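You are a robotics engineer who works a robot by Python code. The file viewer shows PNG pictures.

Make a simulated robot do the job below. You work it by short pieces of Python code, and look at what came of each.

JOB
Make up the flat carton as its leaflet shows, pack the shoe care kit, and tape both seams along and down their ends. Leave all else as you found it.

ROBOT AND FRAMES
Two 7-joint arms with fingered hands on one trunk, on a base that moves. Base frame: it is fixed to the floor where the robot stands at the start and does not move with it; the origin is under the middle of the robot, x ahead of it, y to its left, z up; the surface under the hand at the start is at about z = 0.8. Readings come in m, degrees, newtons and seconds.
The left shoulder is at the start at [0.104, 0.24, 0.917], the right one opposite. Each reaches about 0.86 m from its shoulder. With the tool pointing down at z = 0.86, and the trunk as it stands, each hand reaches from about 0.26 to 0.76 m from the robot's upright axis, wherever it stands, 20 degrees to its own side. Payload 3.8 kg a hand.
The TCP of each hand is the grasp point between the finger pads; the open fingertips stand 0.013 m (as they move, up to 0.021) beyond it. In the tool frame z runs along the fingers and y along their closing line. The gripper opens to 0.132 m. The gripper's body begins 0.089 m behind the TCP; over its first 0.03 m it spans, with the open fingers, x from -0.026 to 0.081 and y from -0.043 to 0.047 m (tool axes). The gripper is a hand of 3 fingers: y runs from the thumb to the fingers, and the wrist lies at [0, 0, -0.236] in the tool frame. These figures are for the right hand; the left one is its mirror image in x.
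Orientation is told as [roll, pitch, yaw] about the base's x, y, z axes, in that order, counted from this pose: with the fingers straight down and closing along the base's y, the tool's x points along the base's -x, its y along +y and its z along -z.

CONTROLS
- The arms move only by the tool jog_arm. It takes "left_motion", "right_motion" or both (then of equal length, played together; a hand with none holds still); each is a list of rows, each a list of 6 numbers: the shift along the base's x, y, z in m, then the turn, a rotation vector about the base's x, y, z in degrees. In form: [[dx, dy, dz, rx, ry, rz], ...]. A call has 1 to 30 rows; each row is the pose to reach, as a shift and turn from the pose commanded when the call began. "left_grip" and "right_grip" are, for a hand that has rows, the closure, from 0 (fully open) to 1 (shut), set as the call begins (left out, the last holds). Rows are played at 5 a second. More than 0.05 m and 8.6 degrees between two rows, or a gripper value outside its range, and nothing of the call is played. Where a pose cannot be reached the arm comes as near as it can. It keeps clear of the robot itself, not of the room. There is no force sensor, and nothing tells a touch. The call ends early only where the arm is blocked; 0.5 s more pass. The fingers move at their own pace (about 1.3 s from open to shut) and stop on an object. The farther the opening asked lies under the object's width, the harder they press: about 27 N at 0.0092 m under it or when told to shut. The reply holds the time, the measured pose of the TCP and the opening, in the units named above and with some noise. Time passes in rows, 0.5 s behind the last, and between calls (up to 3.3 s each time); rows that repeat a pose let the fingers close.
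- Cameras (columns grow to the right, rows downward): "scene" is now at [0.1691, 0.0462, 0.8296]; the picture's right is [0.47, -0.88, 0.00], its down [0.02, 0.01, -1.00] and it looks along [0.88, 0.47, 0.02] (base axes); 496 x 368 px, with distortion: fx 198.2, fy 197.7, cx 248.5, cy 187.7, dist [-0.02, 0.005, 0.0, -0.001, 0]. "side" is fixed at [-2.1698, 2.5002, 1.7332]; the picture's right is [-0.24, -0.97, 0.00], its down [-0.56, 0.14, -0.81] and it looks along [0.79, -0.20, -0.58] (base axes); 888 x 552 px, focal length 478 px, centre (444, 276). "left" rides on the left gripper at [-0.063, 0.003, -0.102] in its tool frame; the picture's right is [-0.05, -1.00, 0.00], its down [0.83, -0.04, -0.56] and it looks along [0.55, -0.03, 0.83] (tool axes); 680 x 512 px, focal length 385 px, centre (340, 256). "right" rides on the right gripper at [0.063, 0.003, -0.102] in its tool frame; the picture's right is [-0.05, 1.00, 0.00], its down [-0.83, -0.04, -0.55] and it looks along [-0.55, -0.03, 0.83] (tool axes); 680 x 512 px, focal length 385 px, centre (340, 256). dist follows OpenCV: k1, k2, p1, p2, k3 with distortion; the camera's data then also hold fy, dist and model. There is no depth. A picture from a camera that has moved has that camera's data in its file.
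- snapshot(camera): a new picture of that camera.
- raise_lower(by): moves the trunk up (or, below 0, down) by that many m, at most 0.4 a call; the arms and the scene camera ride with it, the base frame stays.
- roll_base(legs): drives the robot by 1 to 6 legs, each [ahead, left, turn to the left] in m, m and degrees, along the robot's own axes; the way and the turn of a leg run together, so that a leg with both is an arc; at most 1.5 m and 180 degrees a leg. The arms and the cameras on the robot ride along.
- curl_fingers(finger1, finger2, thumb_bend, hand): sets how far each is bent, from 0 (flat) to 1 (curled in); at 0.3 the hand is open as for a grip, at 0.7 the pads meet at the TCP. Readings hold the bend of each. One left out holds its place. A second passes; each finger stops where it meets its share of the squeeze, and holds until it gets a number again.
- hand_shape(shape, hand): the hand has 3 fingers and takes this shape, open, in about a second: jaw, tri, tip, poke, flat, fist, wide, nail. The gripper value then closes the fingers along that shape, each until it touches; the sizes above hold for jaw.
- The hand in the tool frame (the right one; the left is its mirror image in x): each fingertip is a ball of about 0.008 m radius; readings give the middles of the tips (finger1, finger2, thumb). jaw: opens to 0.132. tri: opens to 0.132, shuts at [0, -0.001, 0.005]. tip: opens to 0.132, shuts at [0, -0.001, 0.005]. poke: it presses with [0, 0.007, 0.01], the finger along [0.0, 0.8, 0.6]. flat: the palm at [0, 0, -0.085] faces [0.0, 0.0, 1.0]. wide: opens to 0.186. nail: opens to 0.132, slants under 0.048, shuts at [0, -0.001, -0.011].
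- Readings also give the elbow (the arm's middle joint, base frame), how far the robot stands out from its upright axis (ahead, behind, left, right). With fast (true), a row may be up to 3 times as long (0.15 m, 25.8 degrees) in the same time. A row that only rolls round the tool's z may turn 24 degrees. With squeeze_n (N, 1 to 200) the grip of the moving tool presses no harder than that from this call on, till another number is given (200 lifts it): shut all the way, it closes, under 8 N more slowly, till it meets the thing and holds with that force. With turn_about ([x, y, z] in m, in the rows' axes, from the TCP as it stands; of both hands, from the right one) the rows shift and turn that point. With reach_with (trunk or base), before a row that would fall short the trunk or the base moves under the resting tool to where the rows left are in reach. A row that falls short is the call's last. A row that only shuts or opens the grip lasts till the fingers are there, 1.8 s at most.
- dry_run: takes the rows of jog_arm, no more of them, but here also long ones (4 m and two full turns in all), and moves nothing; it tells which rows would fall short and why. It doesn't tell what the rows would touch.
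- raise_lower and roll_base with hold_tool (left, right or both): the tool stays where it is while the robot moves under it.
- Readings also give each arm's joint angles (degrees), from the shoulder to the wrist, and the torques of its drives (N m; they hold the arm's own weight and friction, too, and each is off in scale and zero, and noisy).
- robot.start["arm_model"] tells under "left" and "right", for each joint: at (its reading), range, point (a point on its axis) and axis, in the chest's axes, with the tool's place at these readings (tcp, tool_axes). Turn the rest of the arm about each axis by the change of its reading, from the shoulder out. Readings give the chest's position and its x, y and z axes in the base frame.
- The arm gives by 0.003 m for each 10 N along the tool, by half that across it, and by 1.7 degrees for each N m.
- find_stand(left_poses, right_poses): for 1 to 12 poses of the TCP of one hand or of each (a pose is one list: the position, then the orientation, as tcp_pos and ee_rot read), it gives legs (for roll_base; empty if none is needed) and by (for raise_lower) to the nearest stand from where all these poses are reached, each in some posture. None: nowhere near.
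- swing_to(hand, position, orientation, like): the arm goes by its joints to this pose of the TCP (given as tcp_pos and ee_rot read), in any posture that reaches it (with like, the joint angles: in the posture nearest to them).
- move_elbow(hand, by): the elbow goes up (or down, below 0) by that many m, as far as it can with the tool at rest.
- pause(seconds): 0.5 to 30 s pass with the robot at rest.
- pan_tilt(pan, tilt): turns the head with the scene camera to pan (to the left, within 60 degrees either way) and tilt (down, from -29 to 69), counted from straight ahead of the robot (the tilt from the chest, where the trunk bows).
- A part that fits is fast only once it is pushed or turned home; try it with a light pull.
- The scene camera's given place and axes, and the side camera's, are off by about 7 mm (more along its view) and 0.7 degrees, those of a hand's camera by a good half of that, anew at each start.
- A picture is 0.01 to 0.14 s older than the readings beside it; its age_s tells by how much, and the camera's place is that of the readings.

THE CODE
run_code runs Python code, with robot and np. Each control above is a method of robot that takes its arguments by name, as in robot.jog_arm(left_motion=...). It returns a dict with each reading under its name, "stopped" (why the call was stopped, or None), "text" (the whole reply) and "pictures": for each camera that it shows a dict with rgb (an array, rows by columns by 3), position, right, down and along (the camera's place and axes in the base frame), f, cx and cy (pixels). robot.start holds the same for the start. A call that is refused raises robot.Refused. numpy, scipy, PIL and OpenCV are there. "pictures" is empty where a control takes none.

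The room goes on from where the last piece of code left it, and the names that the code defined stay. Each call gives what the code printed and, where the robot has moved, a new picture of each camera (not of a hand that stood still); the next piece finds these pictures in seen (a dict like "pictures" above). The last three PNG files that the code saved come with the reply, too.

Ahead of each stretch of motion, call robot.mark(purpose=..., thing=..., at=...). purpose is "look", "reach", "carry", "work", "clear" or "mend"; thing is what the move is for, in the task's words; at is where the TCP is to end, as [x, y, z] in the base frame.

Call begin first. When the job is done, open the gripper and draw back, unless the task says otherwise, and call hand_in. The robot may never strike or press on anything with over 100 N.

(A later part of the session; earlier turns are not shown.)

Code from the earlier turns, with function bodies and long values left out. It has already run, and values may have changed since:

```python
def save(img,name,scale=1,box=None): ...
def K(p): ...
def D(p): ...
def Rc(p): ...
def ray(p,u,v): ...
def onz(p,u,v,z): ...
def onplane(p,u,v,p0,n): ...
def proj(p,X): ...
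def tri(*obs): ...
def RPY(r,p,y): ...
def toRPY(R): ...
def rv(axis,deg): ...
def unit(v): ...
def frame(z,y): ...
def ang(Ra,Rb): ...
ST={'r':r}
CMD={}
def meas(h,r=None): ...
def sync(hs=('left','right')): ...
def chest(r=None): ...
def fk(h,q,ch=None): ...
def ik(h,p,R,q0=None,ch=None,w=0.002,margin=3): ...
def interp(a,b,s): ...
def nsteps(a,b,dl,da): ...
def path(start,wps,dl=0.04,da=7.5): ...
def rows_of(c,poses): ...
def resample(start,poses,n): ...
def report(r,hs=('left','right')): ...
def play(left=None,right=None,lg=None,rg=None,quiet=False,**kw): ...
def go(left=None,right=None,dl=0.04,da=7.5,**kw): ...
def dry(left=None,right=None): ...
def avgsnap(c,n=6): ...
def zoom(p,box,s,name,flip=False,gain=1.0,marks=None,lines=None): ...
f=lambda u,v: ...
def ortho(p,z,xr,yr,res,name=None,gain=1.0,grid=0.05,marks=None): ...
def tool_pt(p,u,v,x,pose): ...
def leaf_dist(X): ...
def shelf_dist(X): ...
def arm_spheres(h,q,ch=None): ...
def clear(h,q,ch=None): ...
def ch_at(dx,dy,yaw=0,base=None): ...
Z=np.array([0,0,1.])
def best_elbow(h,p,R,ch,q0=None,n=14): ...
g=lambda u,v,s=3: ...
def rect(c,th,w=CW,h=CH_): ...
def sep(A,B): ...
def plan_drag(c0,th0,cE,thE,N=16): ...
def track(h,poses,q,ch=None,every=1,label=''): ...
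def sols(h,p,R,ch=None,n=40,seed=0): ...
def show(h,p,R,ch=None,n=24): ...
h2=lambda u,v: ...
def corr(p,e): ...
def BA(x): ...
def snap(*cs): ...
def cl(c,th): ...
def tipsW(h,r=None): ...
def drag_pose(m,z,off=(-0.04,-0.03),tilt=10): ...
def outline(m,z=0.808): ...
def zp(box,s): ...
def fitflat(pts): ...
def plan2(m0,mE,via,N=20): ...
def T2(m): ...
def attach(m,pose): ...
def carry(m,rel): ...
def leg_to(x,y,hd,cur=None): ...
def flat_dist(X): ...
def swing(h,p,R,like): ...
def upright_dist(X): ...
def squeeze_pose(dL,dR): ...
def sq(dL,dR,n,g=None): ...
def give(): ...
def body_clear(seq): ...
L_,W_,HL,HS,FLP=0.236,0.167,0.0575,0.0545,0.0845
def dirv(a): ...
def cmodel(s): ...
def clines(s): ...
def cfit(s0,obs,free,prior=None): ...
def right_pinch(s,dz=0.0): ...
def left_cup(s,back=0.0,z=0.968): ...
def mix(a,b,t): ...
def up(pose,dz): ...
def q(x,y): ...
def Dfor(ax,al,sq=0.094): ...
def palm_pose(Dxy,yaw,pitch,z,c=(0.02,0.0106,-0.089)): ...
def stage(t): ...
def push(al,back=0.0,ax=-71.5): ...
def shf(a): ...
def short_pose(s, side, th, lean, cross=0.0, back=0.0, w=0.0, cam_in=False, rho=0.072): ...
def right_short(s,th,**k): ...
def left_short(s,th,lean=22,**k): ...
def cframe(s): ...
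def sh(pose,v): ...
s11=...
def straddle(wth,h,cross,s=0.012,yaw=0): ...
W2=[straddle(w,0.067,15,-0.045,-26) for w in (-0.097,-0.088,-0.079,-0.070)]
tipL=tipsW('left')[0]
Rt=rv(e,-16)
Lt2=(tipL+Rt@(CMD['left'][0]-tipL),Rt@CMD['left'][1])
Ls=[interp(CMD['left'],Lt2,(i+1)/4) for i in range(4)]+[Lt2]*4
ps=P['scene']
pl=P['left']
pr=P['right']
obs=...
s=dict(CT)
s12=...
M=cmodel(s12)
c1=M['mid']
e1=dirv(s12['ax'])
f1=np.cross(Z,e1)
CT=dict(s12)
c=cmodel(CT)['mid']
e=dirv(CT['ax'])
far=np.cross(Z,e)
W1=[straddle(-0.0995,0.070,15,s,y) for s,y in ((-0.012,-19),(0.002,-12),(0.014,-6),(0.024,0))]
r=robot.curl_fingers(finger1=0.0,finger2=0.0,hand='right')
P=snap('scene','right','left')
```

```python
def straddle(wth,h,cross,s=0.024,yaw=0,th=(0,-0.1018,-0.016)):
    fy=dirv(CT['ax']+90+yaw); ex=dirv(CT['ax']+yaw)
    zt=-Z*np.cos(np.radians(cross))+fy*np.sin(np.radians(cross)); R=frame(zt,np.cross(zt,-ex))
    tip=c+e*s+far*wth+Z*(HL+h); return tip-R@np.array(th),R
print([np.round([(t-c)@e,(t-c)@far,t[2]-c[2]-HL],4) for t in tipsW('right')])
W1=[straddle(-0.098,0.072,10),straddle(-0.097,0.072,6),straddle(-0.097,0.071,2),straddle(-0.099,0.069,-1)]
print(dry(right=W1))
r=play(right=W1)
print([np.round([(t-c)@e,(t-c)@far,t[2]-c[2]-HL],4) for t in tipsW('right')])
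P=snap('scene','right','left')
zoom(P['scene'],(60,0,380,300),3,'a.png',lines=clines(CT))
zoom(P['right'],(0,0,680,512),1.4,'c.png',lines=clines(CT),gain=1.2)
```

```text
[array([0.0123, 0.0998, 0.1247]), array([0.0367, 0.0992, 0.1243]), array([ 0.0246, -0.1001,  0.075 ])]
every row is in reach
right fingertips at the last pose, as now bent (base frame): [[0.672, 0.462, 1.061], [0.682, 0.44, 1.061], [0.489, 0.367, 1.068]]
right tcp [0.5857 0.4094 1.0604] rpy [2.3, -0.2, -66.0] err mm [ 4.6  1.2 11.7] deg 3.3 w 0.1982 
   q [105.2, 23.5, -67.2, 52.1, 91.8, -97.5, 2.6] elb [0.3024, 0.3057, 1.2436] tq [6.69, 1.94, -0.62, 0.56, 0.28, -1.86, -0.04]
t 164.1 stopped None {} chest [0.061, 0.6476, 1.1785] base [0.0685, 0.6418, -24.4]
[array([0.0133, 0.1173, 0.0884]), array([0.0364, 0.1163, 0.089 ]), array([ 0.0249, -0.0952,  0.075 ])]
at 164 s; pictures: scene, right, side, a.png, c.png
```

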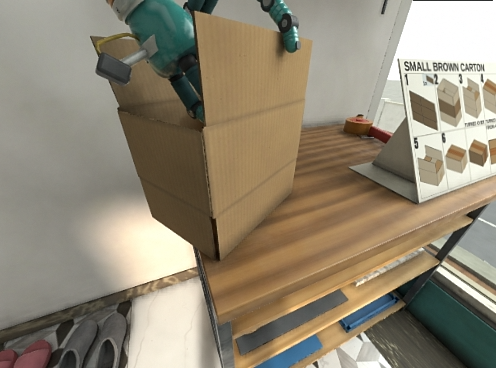

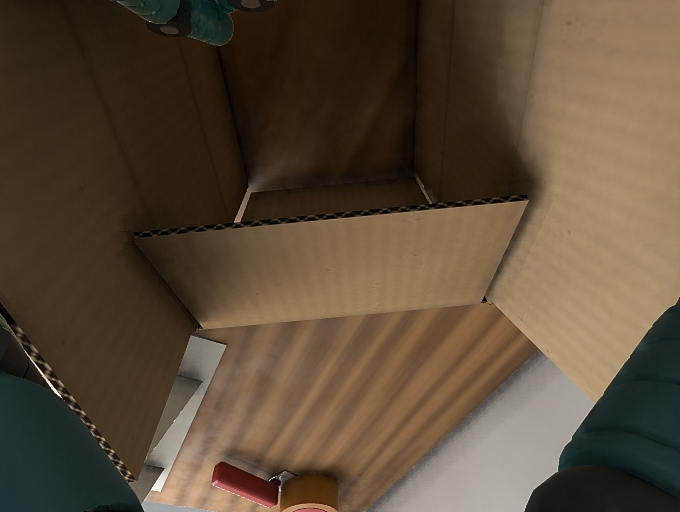

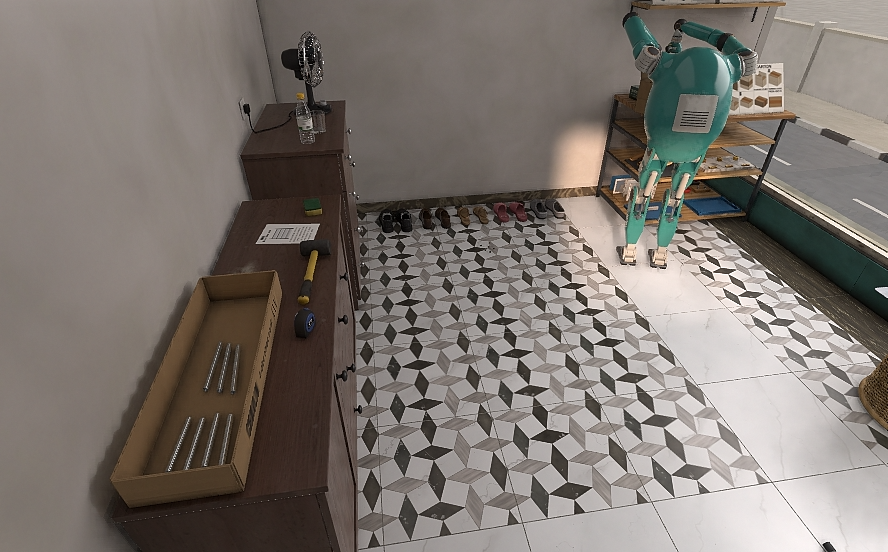

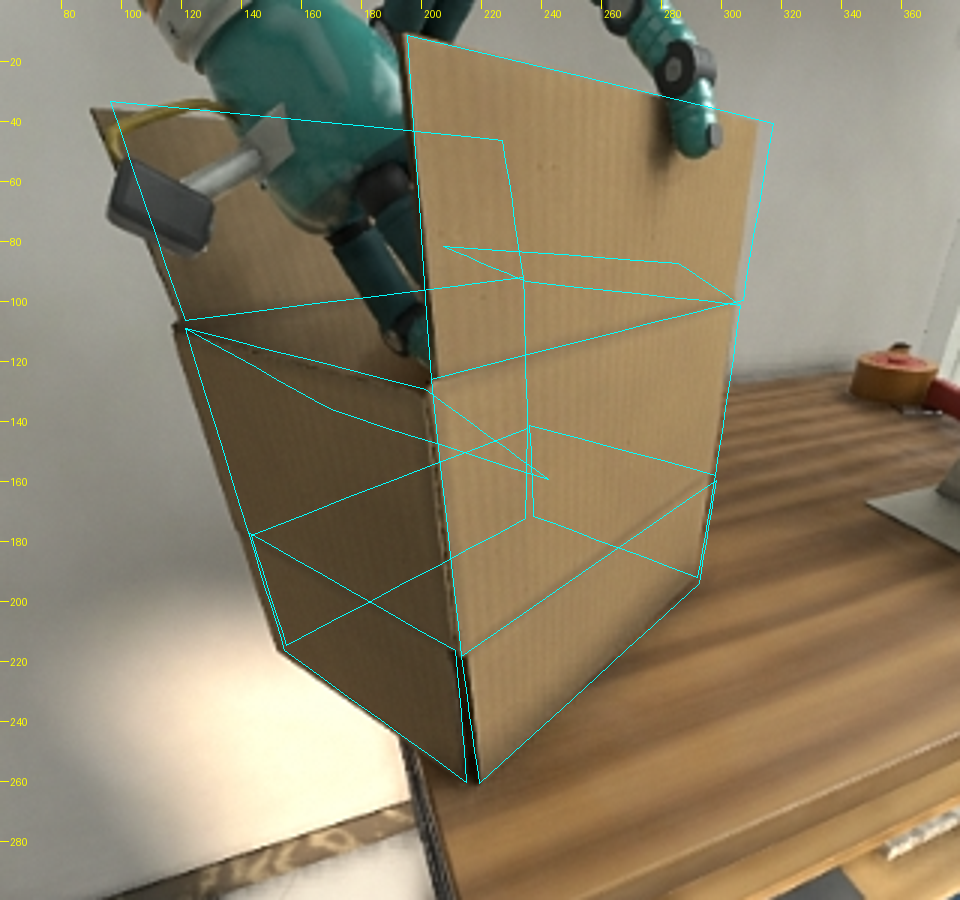

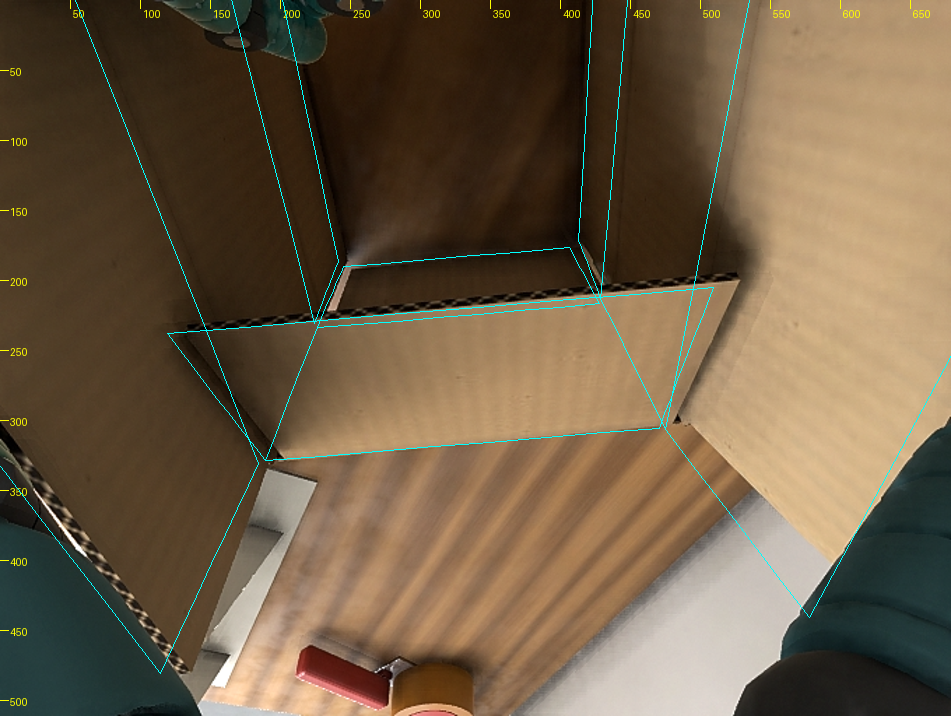

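```python
def left_pinch(s,sp=-0.062,lean=8,tilt=6,dz=0.0,h=0.007,w=0.0):
    M=cmodel(s); e=dirv(s['ax']); far=np.cross(Z,e); Pw=(M['C']+M['D'])/2; Pw[2]=0.940+HL+h
    zt=unit(-Z+e*np.tan(np.radians(lean))-far*np.tan(np.radians(tilt))); R=frame(zt,-far)
    return Pw+e*sp+far*(0.0015+w)-zt*dz,R
CT['x']+=0.003; CT['y']+=0.002
c=cmodel(CT)['mid']
ra=straddle(-0.104,0.076,8); rb=straddle(-0.122,0.085,15,0.055)
pL,RL=CMD['left']; lp=left_pinch(CT,dz=0.108,w=0.008)
Lw=[(pL+Z*0.045-e*0.012,RL),(pL+Z*0.125-e*0.025+far*0.05,interp(CMD['left'],lp,0.3)[1]),lp]
Ls=[CMD['left']]+path(CMD['left'],Lw,0.03); Rs=[ra]+resample(ra,[rb],3); Rs+= [Rs[-1]]*(len(Ls)-len(Rs))
print(dry(left=Ls+path(lp,[left_pinch(CT)],0.03),right=Rs+[Rs[-1]]*4))
_=track('left',Ls+path(lp,[left_pinch(CT)],0.03),ST['r']['left_joint angles'],every=3)
```

```text
every row is in reach
left fingertips at the last pose, as now bent (base frame): [[0.617, 0.534, 1.0], [0.627, 0.512, 1.002], [0.623, 0.524, 1.002]]
right fingertips at the last pose, as now bent (base frame): [[0.663, 0.425, 1.139], [0.673, 0.403, 1.14], [0.483, 0.331, 1.084]]
 0 [ 123.   45. -124.   97.  -32.   29.   77.] 0.0 0.0 {'leaf': 0.385, 'shelf': 0.233, 'table': 0.21} elb [0.48 0.8  1.34]
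 3 [ 131.   50. -124.   98.  -31.   38.   79.] 0.0 0.0 {'leaf': 0.406, 'shelf': 0.2, 'table': 0.277} elb [0.47 0.83 1.38]
 6 [ 136.   53. -124.   91.  -29.   51.   78.] 0.0 0.0 {'leaf': 0.437, 'shelf': 0.164, 'table': 0.34} elb [0.45 0.84 1.4 ]
 9 [ 135.   49. -128.   77.  -31.   65.   76.] 0.0 0.0 {'leaf': 0.47, 'shelf': 0.123, 'table': 1.0} elb [0.45 0.82 1.4 ]
 12 [ 131.   46. -129.   76.  -33.   62.   77.] 0.0 0.0 {'leaf': 0.458, 'shelf': 0.117, 'table': 1.0} elb [0.46 0.8  1.38]
 14 [ 127.   43. -130.   78.  -34.   55.   78.] 0.0 0.0 {'leaf': 0.44, 'shelf': 0.14, 'table': 0.256} elb [0.47 0.79 1.36]
at 166 s; pictures: scene, right, side
```

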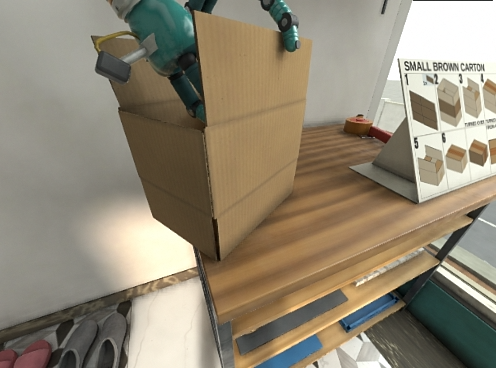

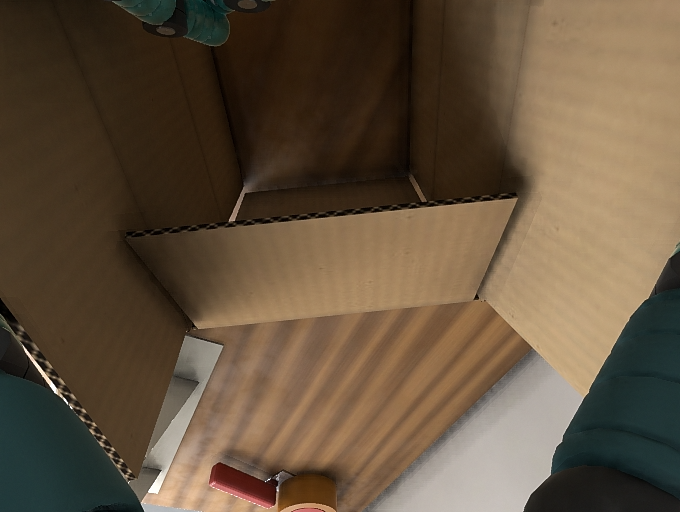

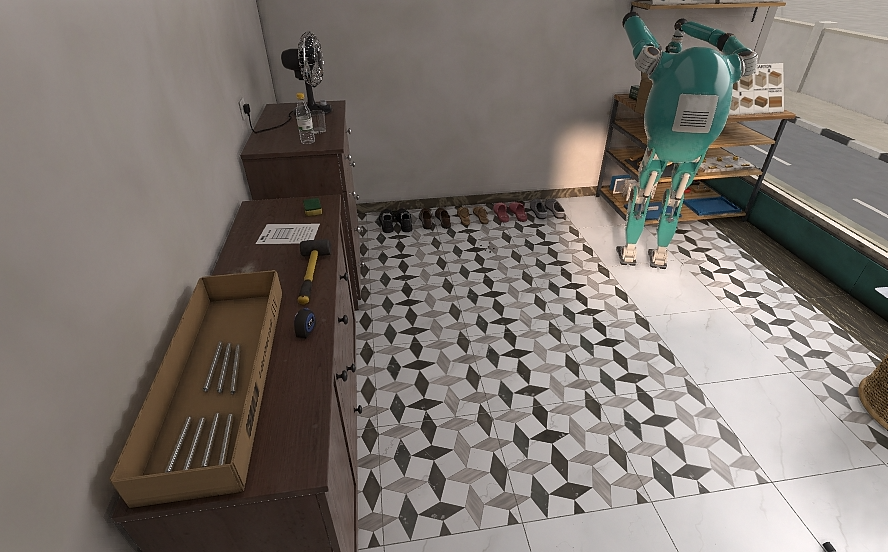

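```python
robot.mark(purpose='mend',thing='carton: hold it by the far wall',at=[float(v) for v in left_pinch(CT)[0]])
r=play(left=Ls[:6],right=Rs[:6],quiet=True)
r=play(left=Ls[6:],lg=0.6)
report(r,['right'])
P=snap('scene','right','left')
s=dict(CT); s.update(lt=-72,ft=12,nt=4)
zoom(P['scene'],(60,0,380,300),3,'a.png',lines=clines(s))
zoom(P['left'],(0,0,680,512),1.4,'b.png',lines=clines(s),gain=1.3)
zoom(P['right'],(0,0,680,512),1.4,'c.png',lines=clines(s),gain=1.2)
```

```text
Traceback (most recent call last):
  File "code95", line 2, in <module>
    r=play(left=Ls[:6],right=Rs[:6],quiet=True)
  File "code6", line 69, in play
    r=robot.jog_arm(**a); ST['r']=r
Refused: row 1 steps farther than a row can; nothing moved
at 166 s; pictures: scene, side
```

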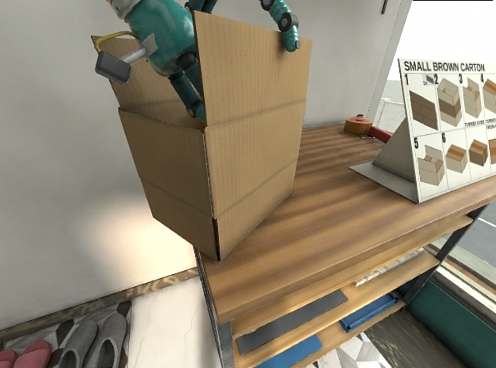

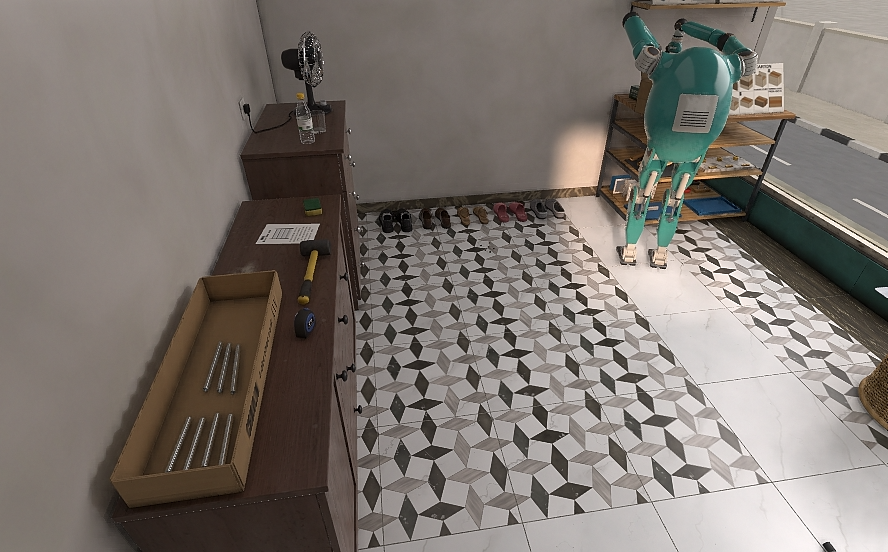

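```python
Rs=path(CMD['right'],[ra,rb],0.02,5); Rs+=[Rs[-1]]*(6-len(Rs)); print(len(Rs))
L6=Ls[:6] if len(Rs)==6 else [Ls[0]]*(len(Rs)-6)+Ls[:6]
r=play(left=L6,right=Rs,quiet=True)
r=play(left=Ls[6:],lg=0.6)
report(r,['right'])
P=snap('scene','right','left')
s=dict(CT); s.update(lt=-72,ft=12,nt=4)
zoom(P['scene'],(60,0,380,300),3,'a.png',lines=clines(s))
zoom(P['left'],(0,0,680,512),1.4,'b.png',lines=clines(s),gain=1.3)
zoom(P['right'],(0,0,680,512),1.4,'c.png',lines=clines(s),gain=1.2)
```

```text
6
left tcp [0.6342 0.544  1.109 ] rpy [5.6, 8.0, 114.1] err mm [-0.7 -1.5 -1.9] deg 0.3 w 0.0518 
   q [133.3, 48.1, -126.2, 72.5, -34.6, 69.5, 76.7] elb [0.4578, 0.8165, 1.3885] tq [21.75, 1.72, 5.72, -4.77, -0.04, -0.29, 0.11]
t 172.0 stopped None {} chest [0.0608, 0.6478, 1.179] base [0.0684, 0.6418, -24.4]
right tcp [0.5763 0.3725 1.0939] rpy [14.8, -0.1, -65.8] err mm [-0.3 -0.4  0.5] deg 0.2 w 0.1889 
   q [101.3, 38.4, -63.2, 71.1, 92.4, -88.9, 6.3] elb [0.2582, 0.226, 1.248] tq [16.57, 5.69, 6.64, -0.09, -0.09, 0.27, 0.03]
t 172.0 stopped None {} chest [0.0608, 0.6478, 1.179] base [0.0684, 0.6418, -24.4]
at 172 s; pictures: scene, right, left, side, a.png, b.png, c.png
```

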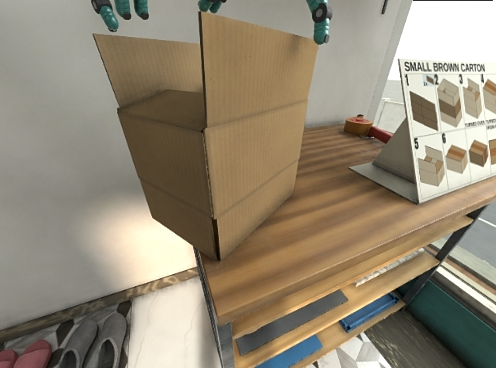

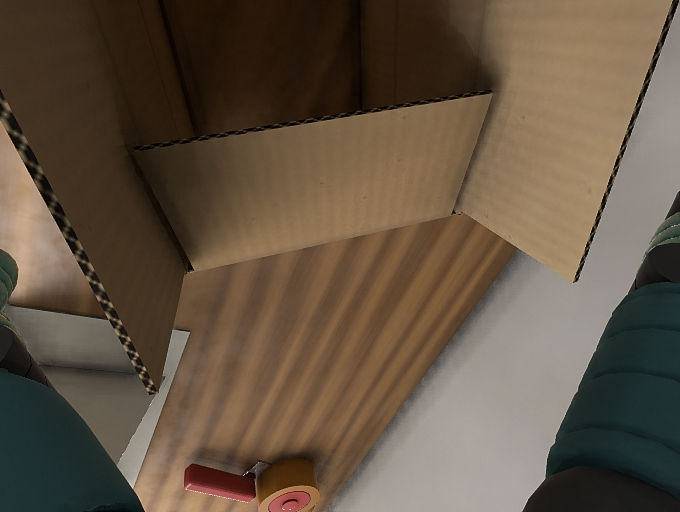

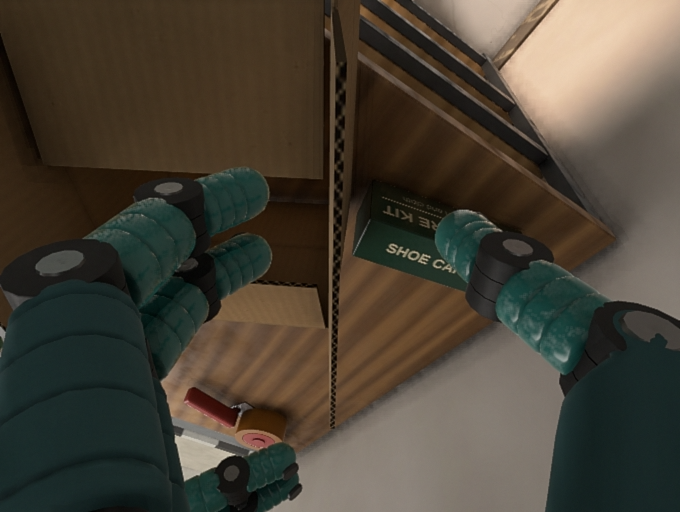

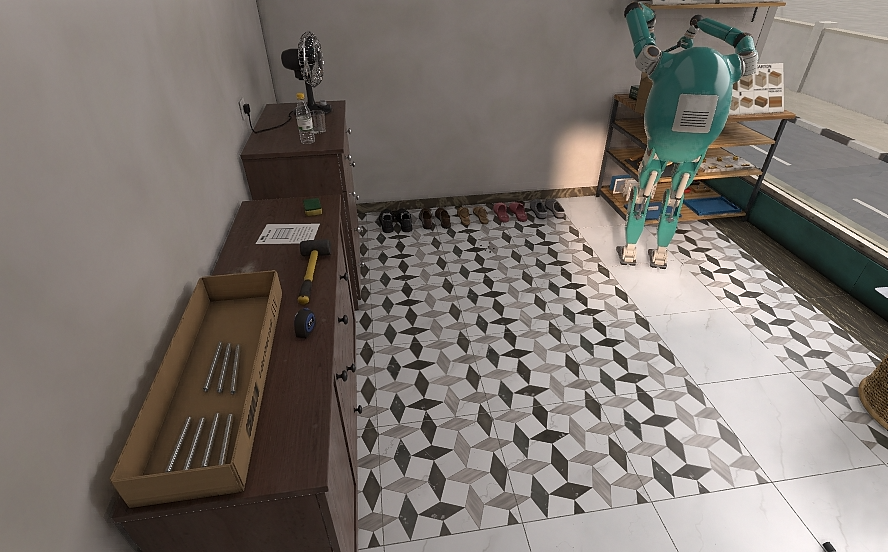

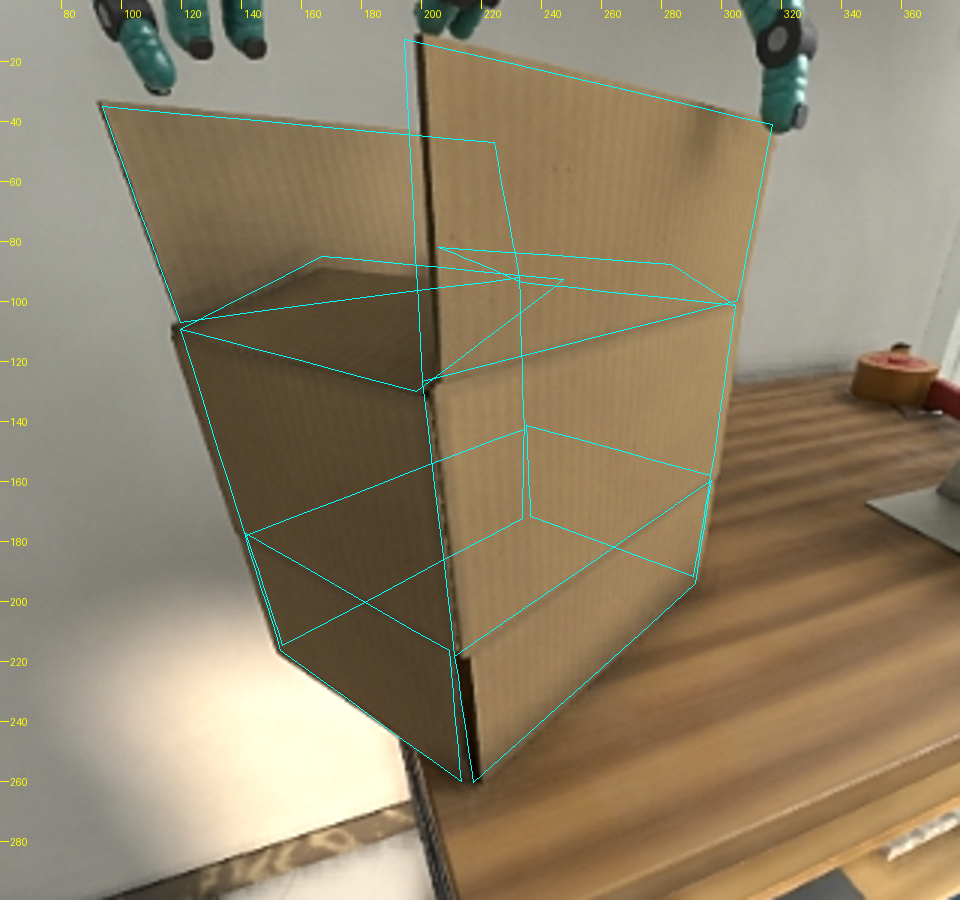

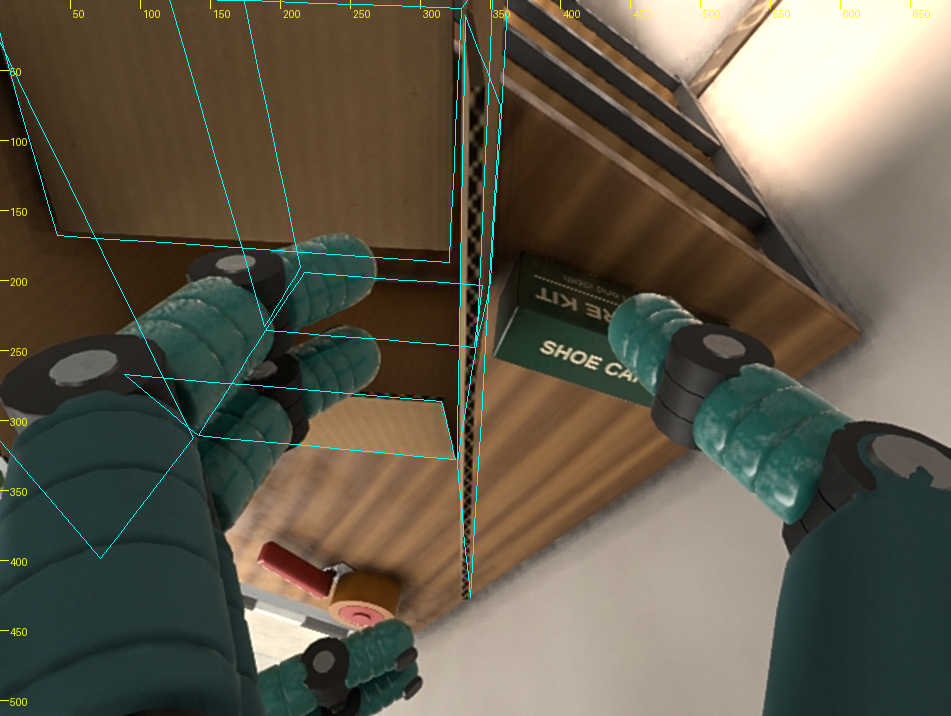

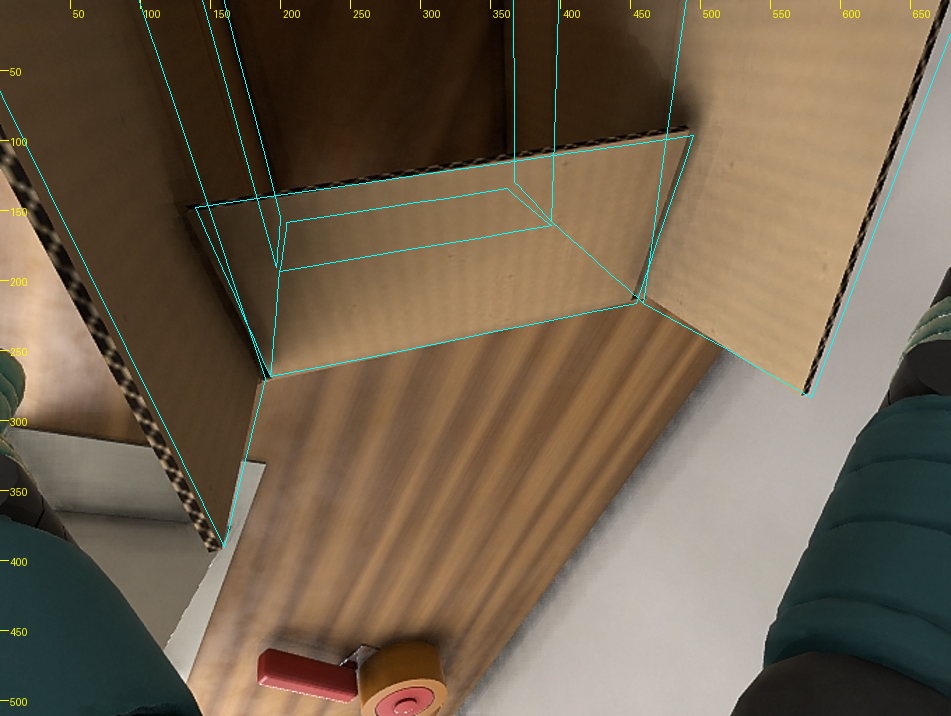

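```python
lp=left_pinch(CT,h=0.008,w=0.0)
r=go(left=[left_pinch(CT,dz=0.06,w=0.004),lp],dl=0.022)
r=play(left=[lp],lg=1)
print(r['left_fingertips'])
P=snap('scene','right','left')
s=dict(CT); s.update(lt=-92,ft=10,nt=5)
zoom(P['scene'],(60,0,380,300),3,'a.png',lines=clines(s))
zoom(P['left'],(0,0,680,512),1.4,'b.png',lines=clines(s),gain=1.3)
```

```text
left tcp [0.6232 0.5252 1.0052] rpy [5.8, 8.0, 114.2] err mm [-0.3  1.2 -0.3] deg 0.2 w 0.0519 
   q [125.4, 44.1, -127.1, 77.9, -38.1, 56.0, 80.3] elb [0.477, 0.7926, 1.3541] tq [21.69, 2.09, 5.96, -3.9, 0.11, 0.02, 0.0]
t 173.8 stopped None {} chest [0.0608, 0.648, 1.179] base [0.0685, 0.6418, -24.4]
left tcp [0.6224 0.5248 1.005 ] rpy [5.9, 8.0, 114.2] err mm [-1.1  0.8 -0.5] deg 0.1 w 0.0037 
   q [125.3, 44.0, -127.0, 77.7, -38.0, 56.2, 80.2] elb [0.477, 0.7926, 1.3541] tq [20.63, 1.96, 4.95, -3.88, -0.24, -0.3, 0.11]
t 175.9 stopped None {} chest [0.0606, 0.6479, 1.179] base [0.0685, 0.6418, -24.4]
[[-0.0121, 0.0103, 0.0053], [0.0115, 0.0057, 0.006], [0.0001, -0.0138, 0.004]]
at 176 s; pictures: scene, left, side, a.png, b.png
```

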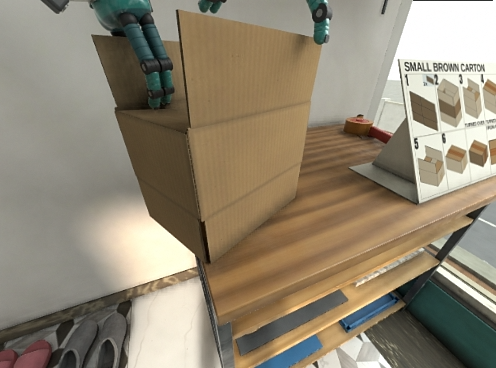

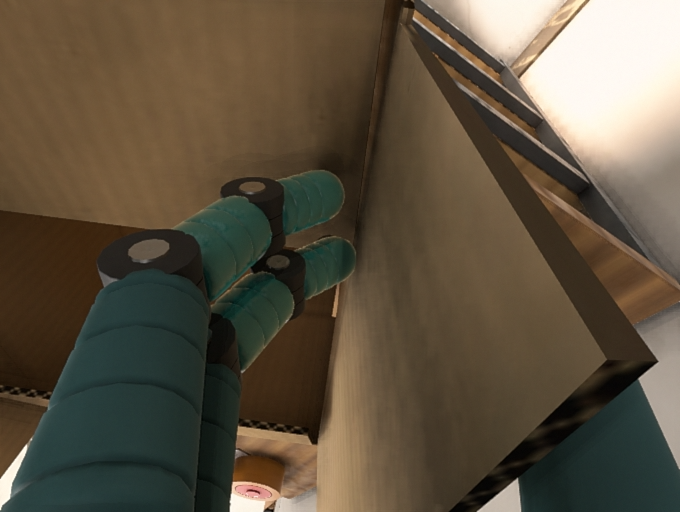

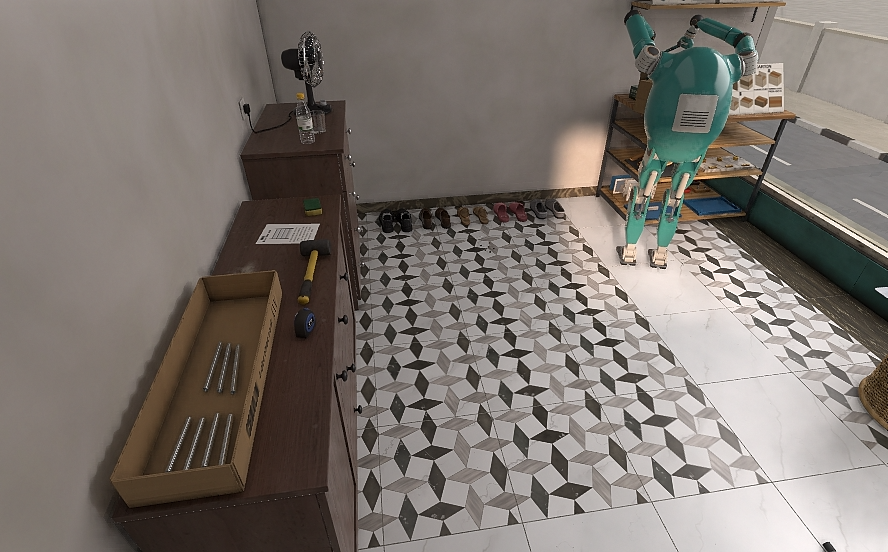

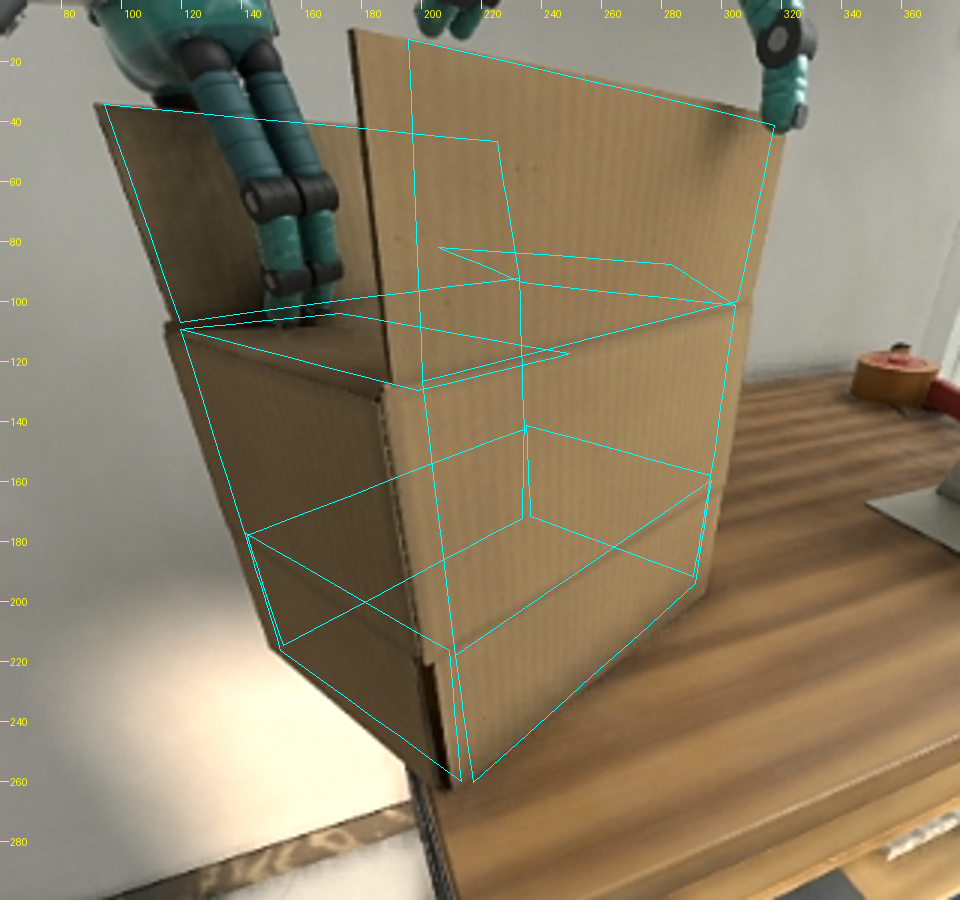

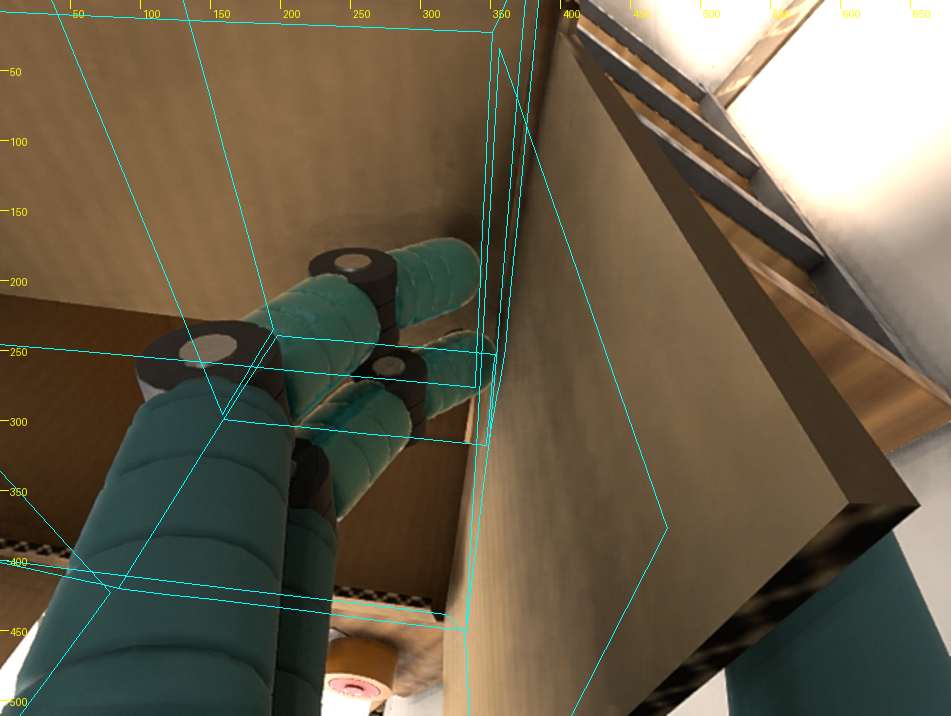

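```python
v=np.array([-0.038,-0.055,0.0])
Lw=[(CMD['left'][0]+v*0.3+np.array([-0.004,0,0.002]),CMD['left'][1]),(CMD['left'][0]+v+Z*0.001,CMD['left'][1])]
Ls=path(CMD['left'],Lw,0.012)
Rt=(CMD['right'][0]+v-far*0.006-e*0.02,CMD['right'][1])
Rs=resample(CMD['right'],[Rt],len(Ls)-1); Rs+=[Rs[-1]]
robot.mark(purpose='mend',thing='carton: draw it back from the bench edge',at=[float(x) for x in Lw[-1][0]])
r=play(left=Ls,right=Rs)
print(r['left_fingertips'])
P=snap('scene','right','left')
s=dict(CT); s.update(lt=-92,ft=10,nt=5,x=CT['x']+v[0],y=CT['y']+v[1]+0.005,ax=-68)
zoom(P['scene'],(100,0,420,300),3,'a.png',lines=clines(s))
zoom(P['left'],(0,0,680,512),1.4,'b.png',lines=clines(s),gain=1.3)
zoom(P['right'],(0,0,680,512),1.4,'c.png',lines=clines(s),gain=1.3)
```

```text
left tcp [0.5852 0.4685 1.0042] rpy [5.9, 8.1, 114.2] err mm [-0.3 -0.5 -2.3] deg 0.1 w 0.0031 
   q [126.7, 36.8, -125.1, 77.0, -37.1, 54.9, 86.8] elb [0.4678, 0.7527, 1.3515] tq [22.02, 2.73, 6.32, -5.35, 0.01, -0.18, 0.03]
right tcp [0.5239 0.333  1.0954] rpy [14.9, -0.1, -65.8] err mm [-1.1 -0.7  2. ] deg 0.2 w 0.1889 
   q [96.9, 49.7, -60.3, 85.3, 94.0, -90.0, 8.9] elb [0.2143, 0.1738, 1.2431] tq [15.67, 4.92, 6.67, -0.96, 0.0, 0.23, -0.04]
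t 178.2 stopped None {} chest [0.0609, 0.6479, 1.179] base [0.0685, 0.6418, -24.4]
[[-0.0113, 0.0041, 0.0041], [0.012, 0.0041, 0.0049], [0.0, -0.0109, 0.0028]]
at 178 s; pictures: scene, right, left, side, a.png, b.png, c.png
```

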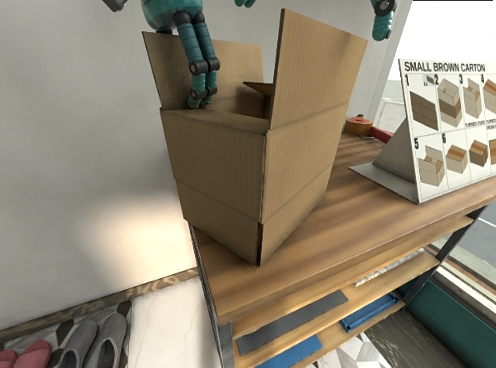

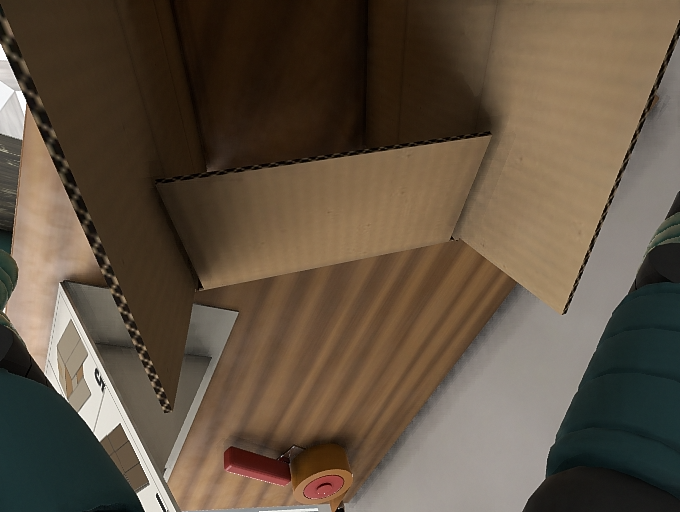

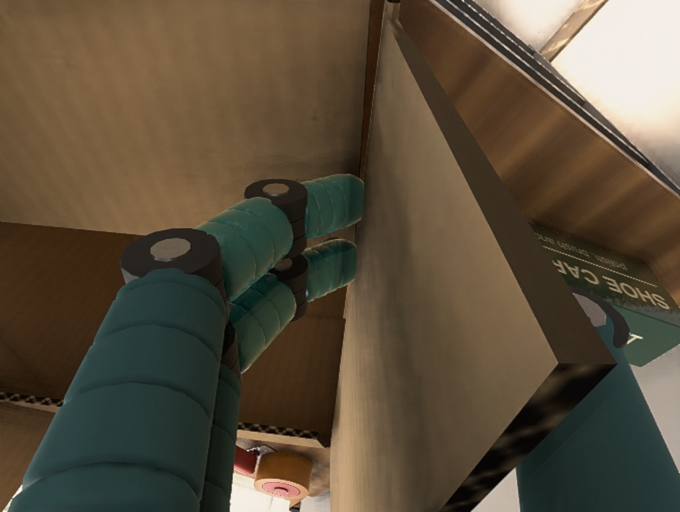

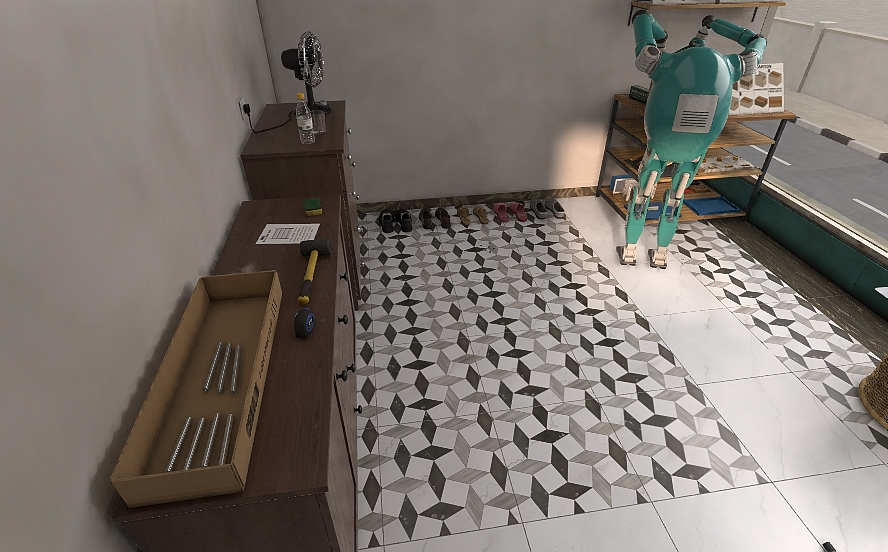

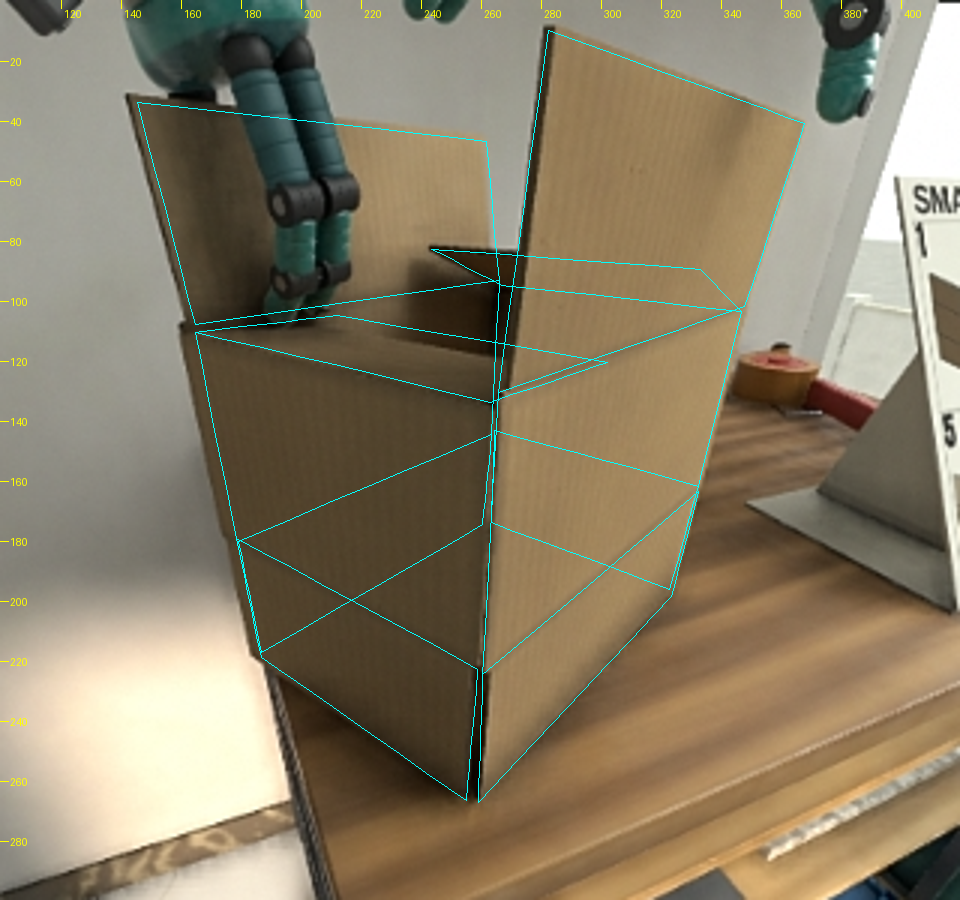

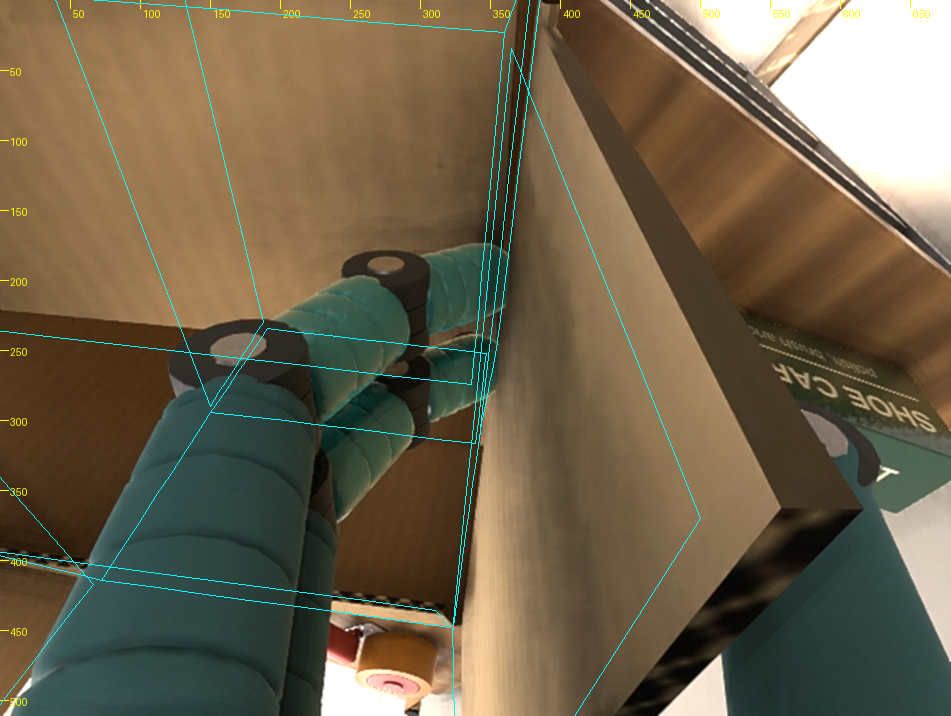

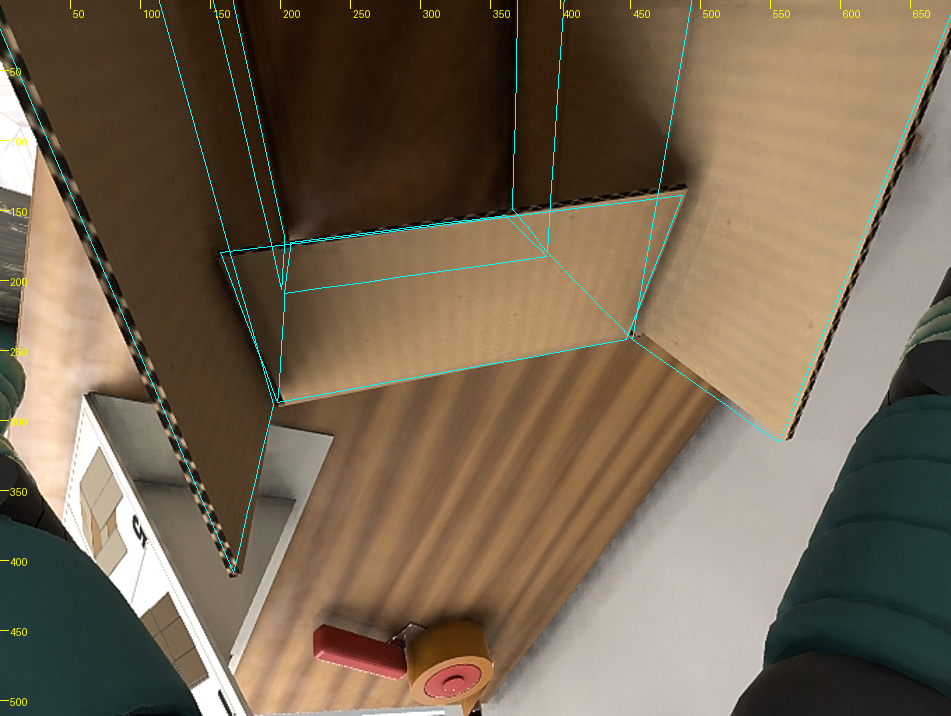

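```python
ps=P['scene']; pl=P['left']; pr=P['right']
obs=[(ps,'nte1',q(805,122)),(ps,'nte0',q(552,27)),(ps,'fth1',q(181,324)),(ps,'fte1',q(128,94)),(ps,'nbe0',q(484,800)),(ps,'lbe1',q(470,799)),(ps,'nbh0',q(487,672)),(ps,'lbe0',q(252,655)),
 (pr,'rte1',(490,133)),(pr,'rte0',(155,182)),(pr,'rth0',(201,289)),(pr,'rth1',(452,239)),(pr,'nte1',(168,410)),(pr,'fte0',(565,313))]
s13=cfit(s,obs,['x','y','z','ax','al','rx','ry','nt','ft','rt','nb','lb'],prior={'rx':(0,2),'ry':(0,2),'z':(0.940,0.002),'nb':(0,3),'lb':(1,3)})
CT=dict(s13); CT.update(z=0.940,rx=0,ry=0)
c=cmodel(CT)['mid']; e=dirv(CT['ax']); far=np.cross(Z,e); print(c)
def near_push(ph,sp=-0.025,cross=None,rho=0.068,back=0.0):
    cr=np.radians(np.interp(ph,[20,85],[45,28]) if cross is None else cross); t=np.radians(ph)
    H=c+e*sp-far*W_/2+Z*HL; fd=far*np.sin(t)+Z*np.cos(t); n=-far*np.cos(t)+Z*np.sin(t)
    zt=-Z*np.cos(cr)+far*np.sin(cr); return H+fd*rho+n*(0.0105+back)-zt*0.004,frame(zt,np.cross(zt,-e))
n0=near_push(-5,back=0.012)
Rs=path(CMD['right'],[(n0[0]+Z*0.04-far*0.015,n0[1])],0.012,3.5)
print(len(Rs),dry(right=Rs+[n0]+[near_push(p) for p in (0,20,40,60,88)]))
robot.mark(purpose='reach',thing='near long flap',at=[float(x) for x in n0[0]])
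r=play(right=Rs,rg=1)
print(r['right_fingertips'])
```

```text
{'x': 0.4103, 'y': 0.4523, 'ax': -67.4, 'al': 87.8, 'z': 0.9416, 'rx': 0.6, 'ry': -0.3, 'nt': 4.8, 'ft': 10.2, 'lt': -92, 'nb': 1.7, 'lb': 1.1, 'fb': 2.4, 'rt': -71.3} res [0.6 0.7 2.2 0.5 0.8 1.3 1.1 1.3 0.3 0.1 0.5 0.2 1.1 0.4]
[0.5315 0.3783 0.94  ]
11 every row is in reach
right fingertips at the last pose, as now bent (base frame): [[0.579, 0.438, 1.074], [0.59, 0.416, 1.075], [0.417, 0.357, 0.981]]
right tcp [0.4036 0.3528 1.1074] rpy [44.9, 0.0, -67.7] err mm [1.5 1.2 1.3] deg 0.3 w 0.1195 
   q [75.1, 83.7, -45.0, 135.2, 85.8, -56.4, 29.6] elb [0.0273, 0.0943, 1.2296] tq [9.01, 6.03, 6.43, -2.02, -0.19, 0.69, -0.02]
t 180.9 stopped None {} chest [0.0618, 0.648, 1.1791] base [0.0685, 0.6418, -24.4]
[[0.0124, 0.0647, 0.0049], [-0.0121, 0.0662, 0.0045], [-0.0009, -0.0694, 0.0045]]
at 181 s; pictures: scene, right, side
```

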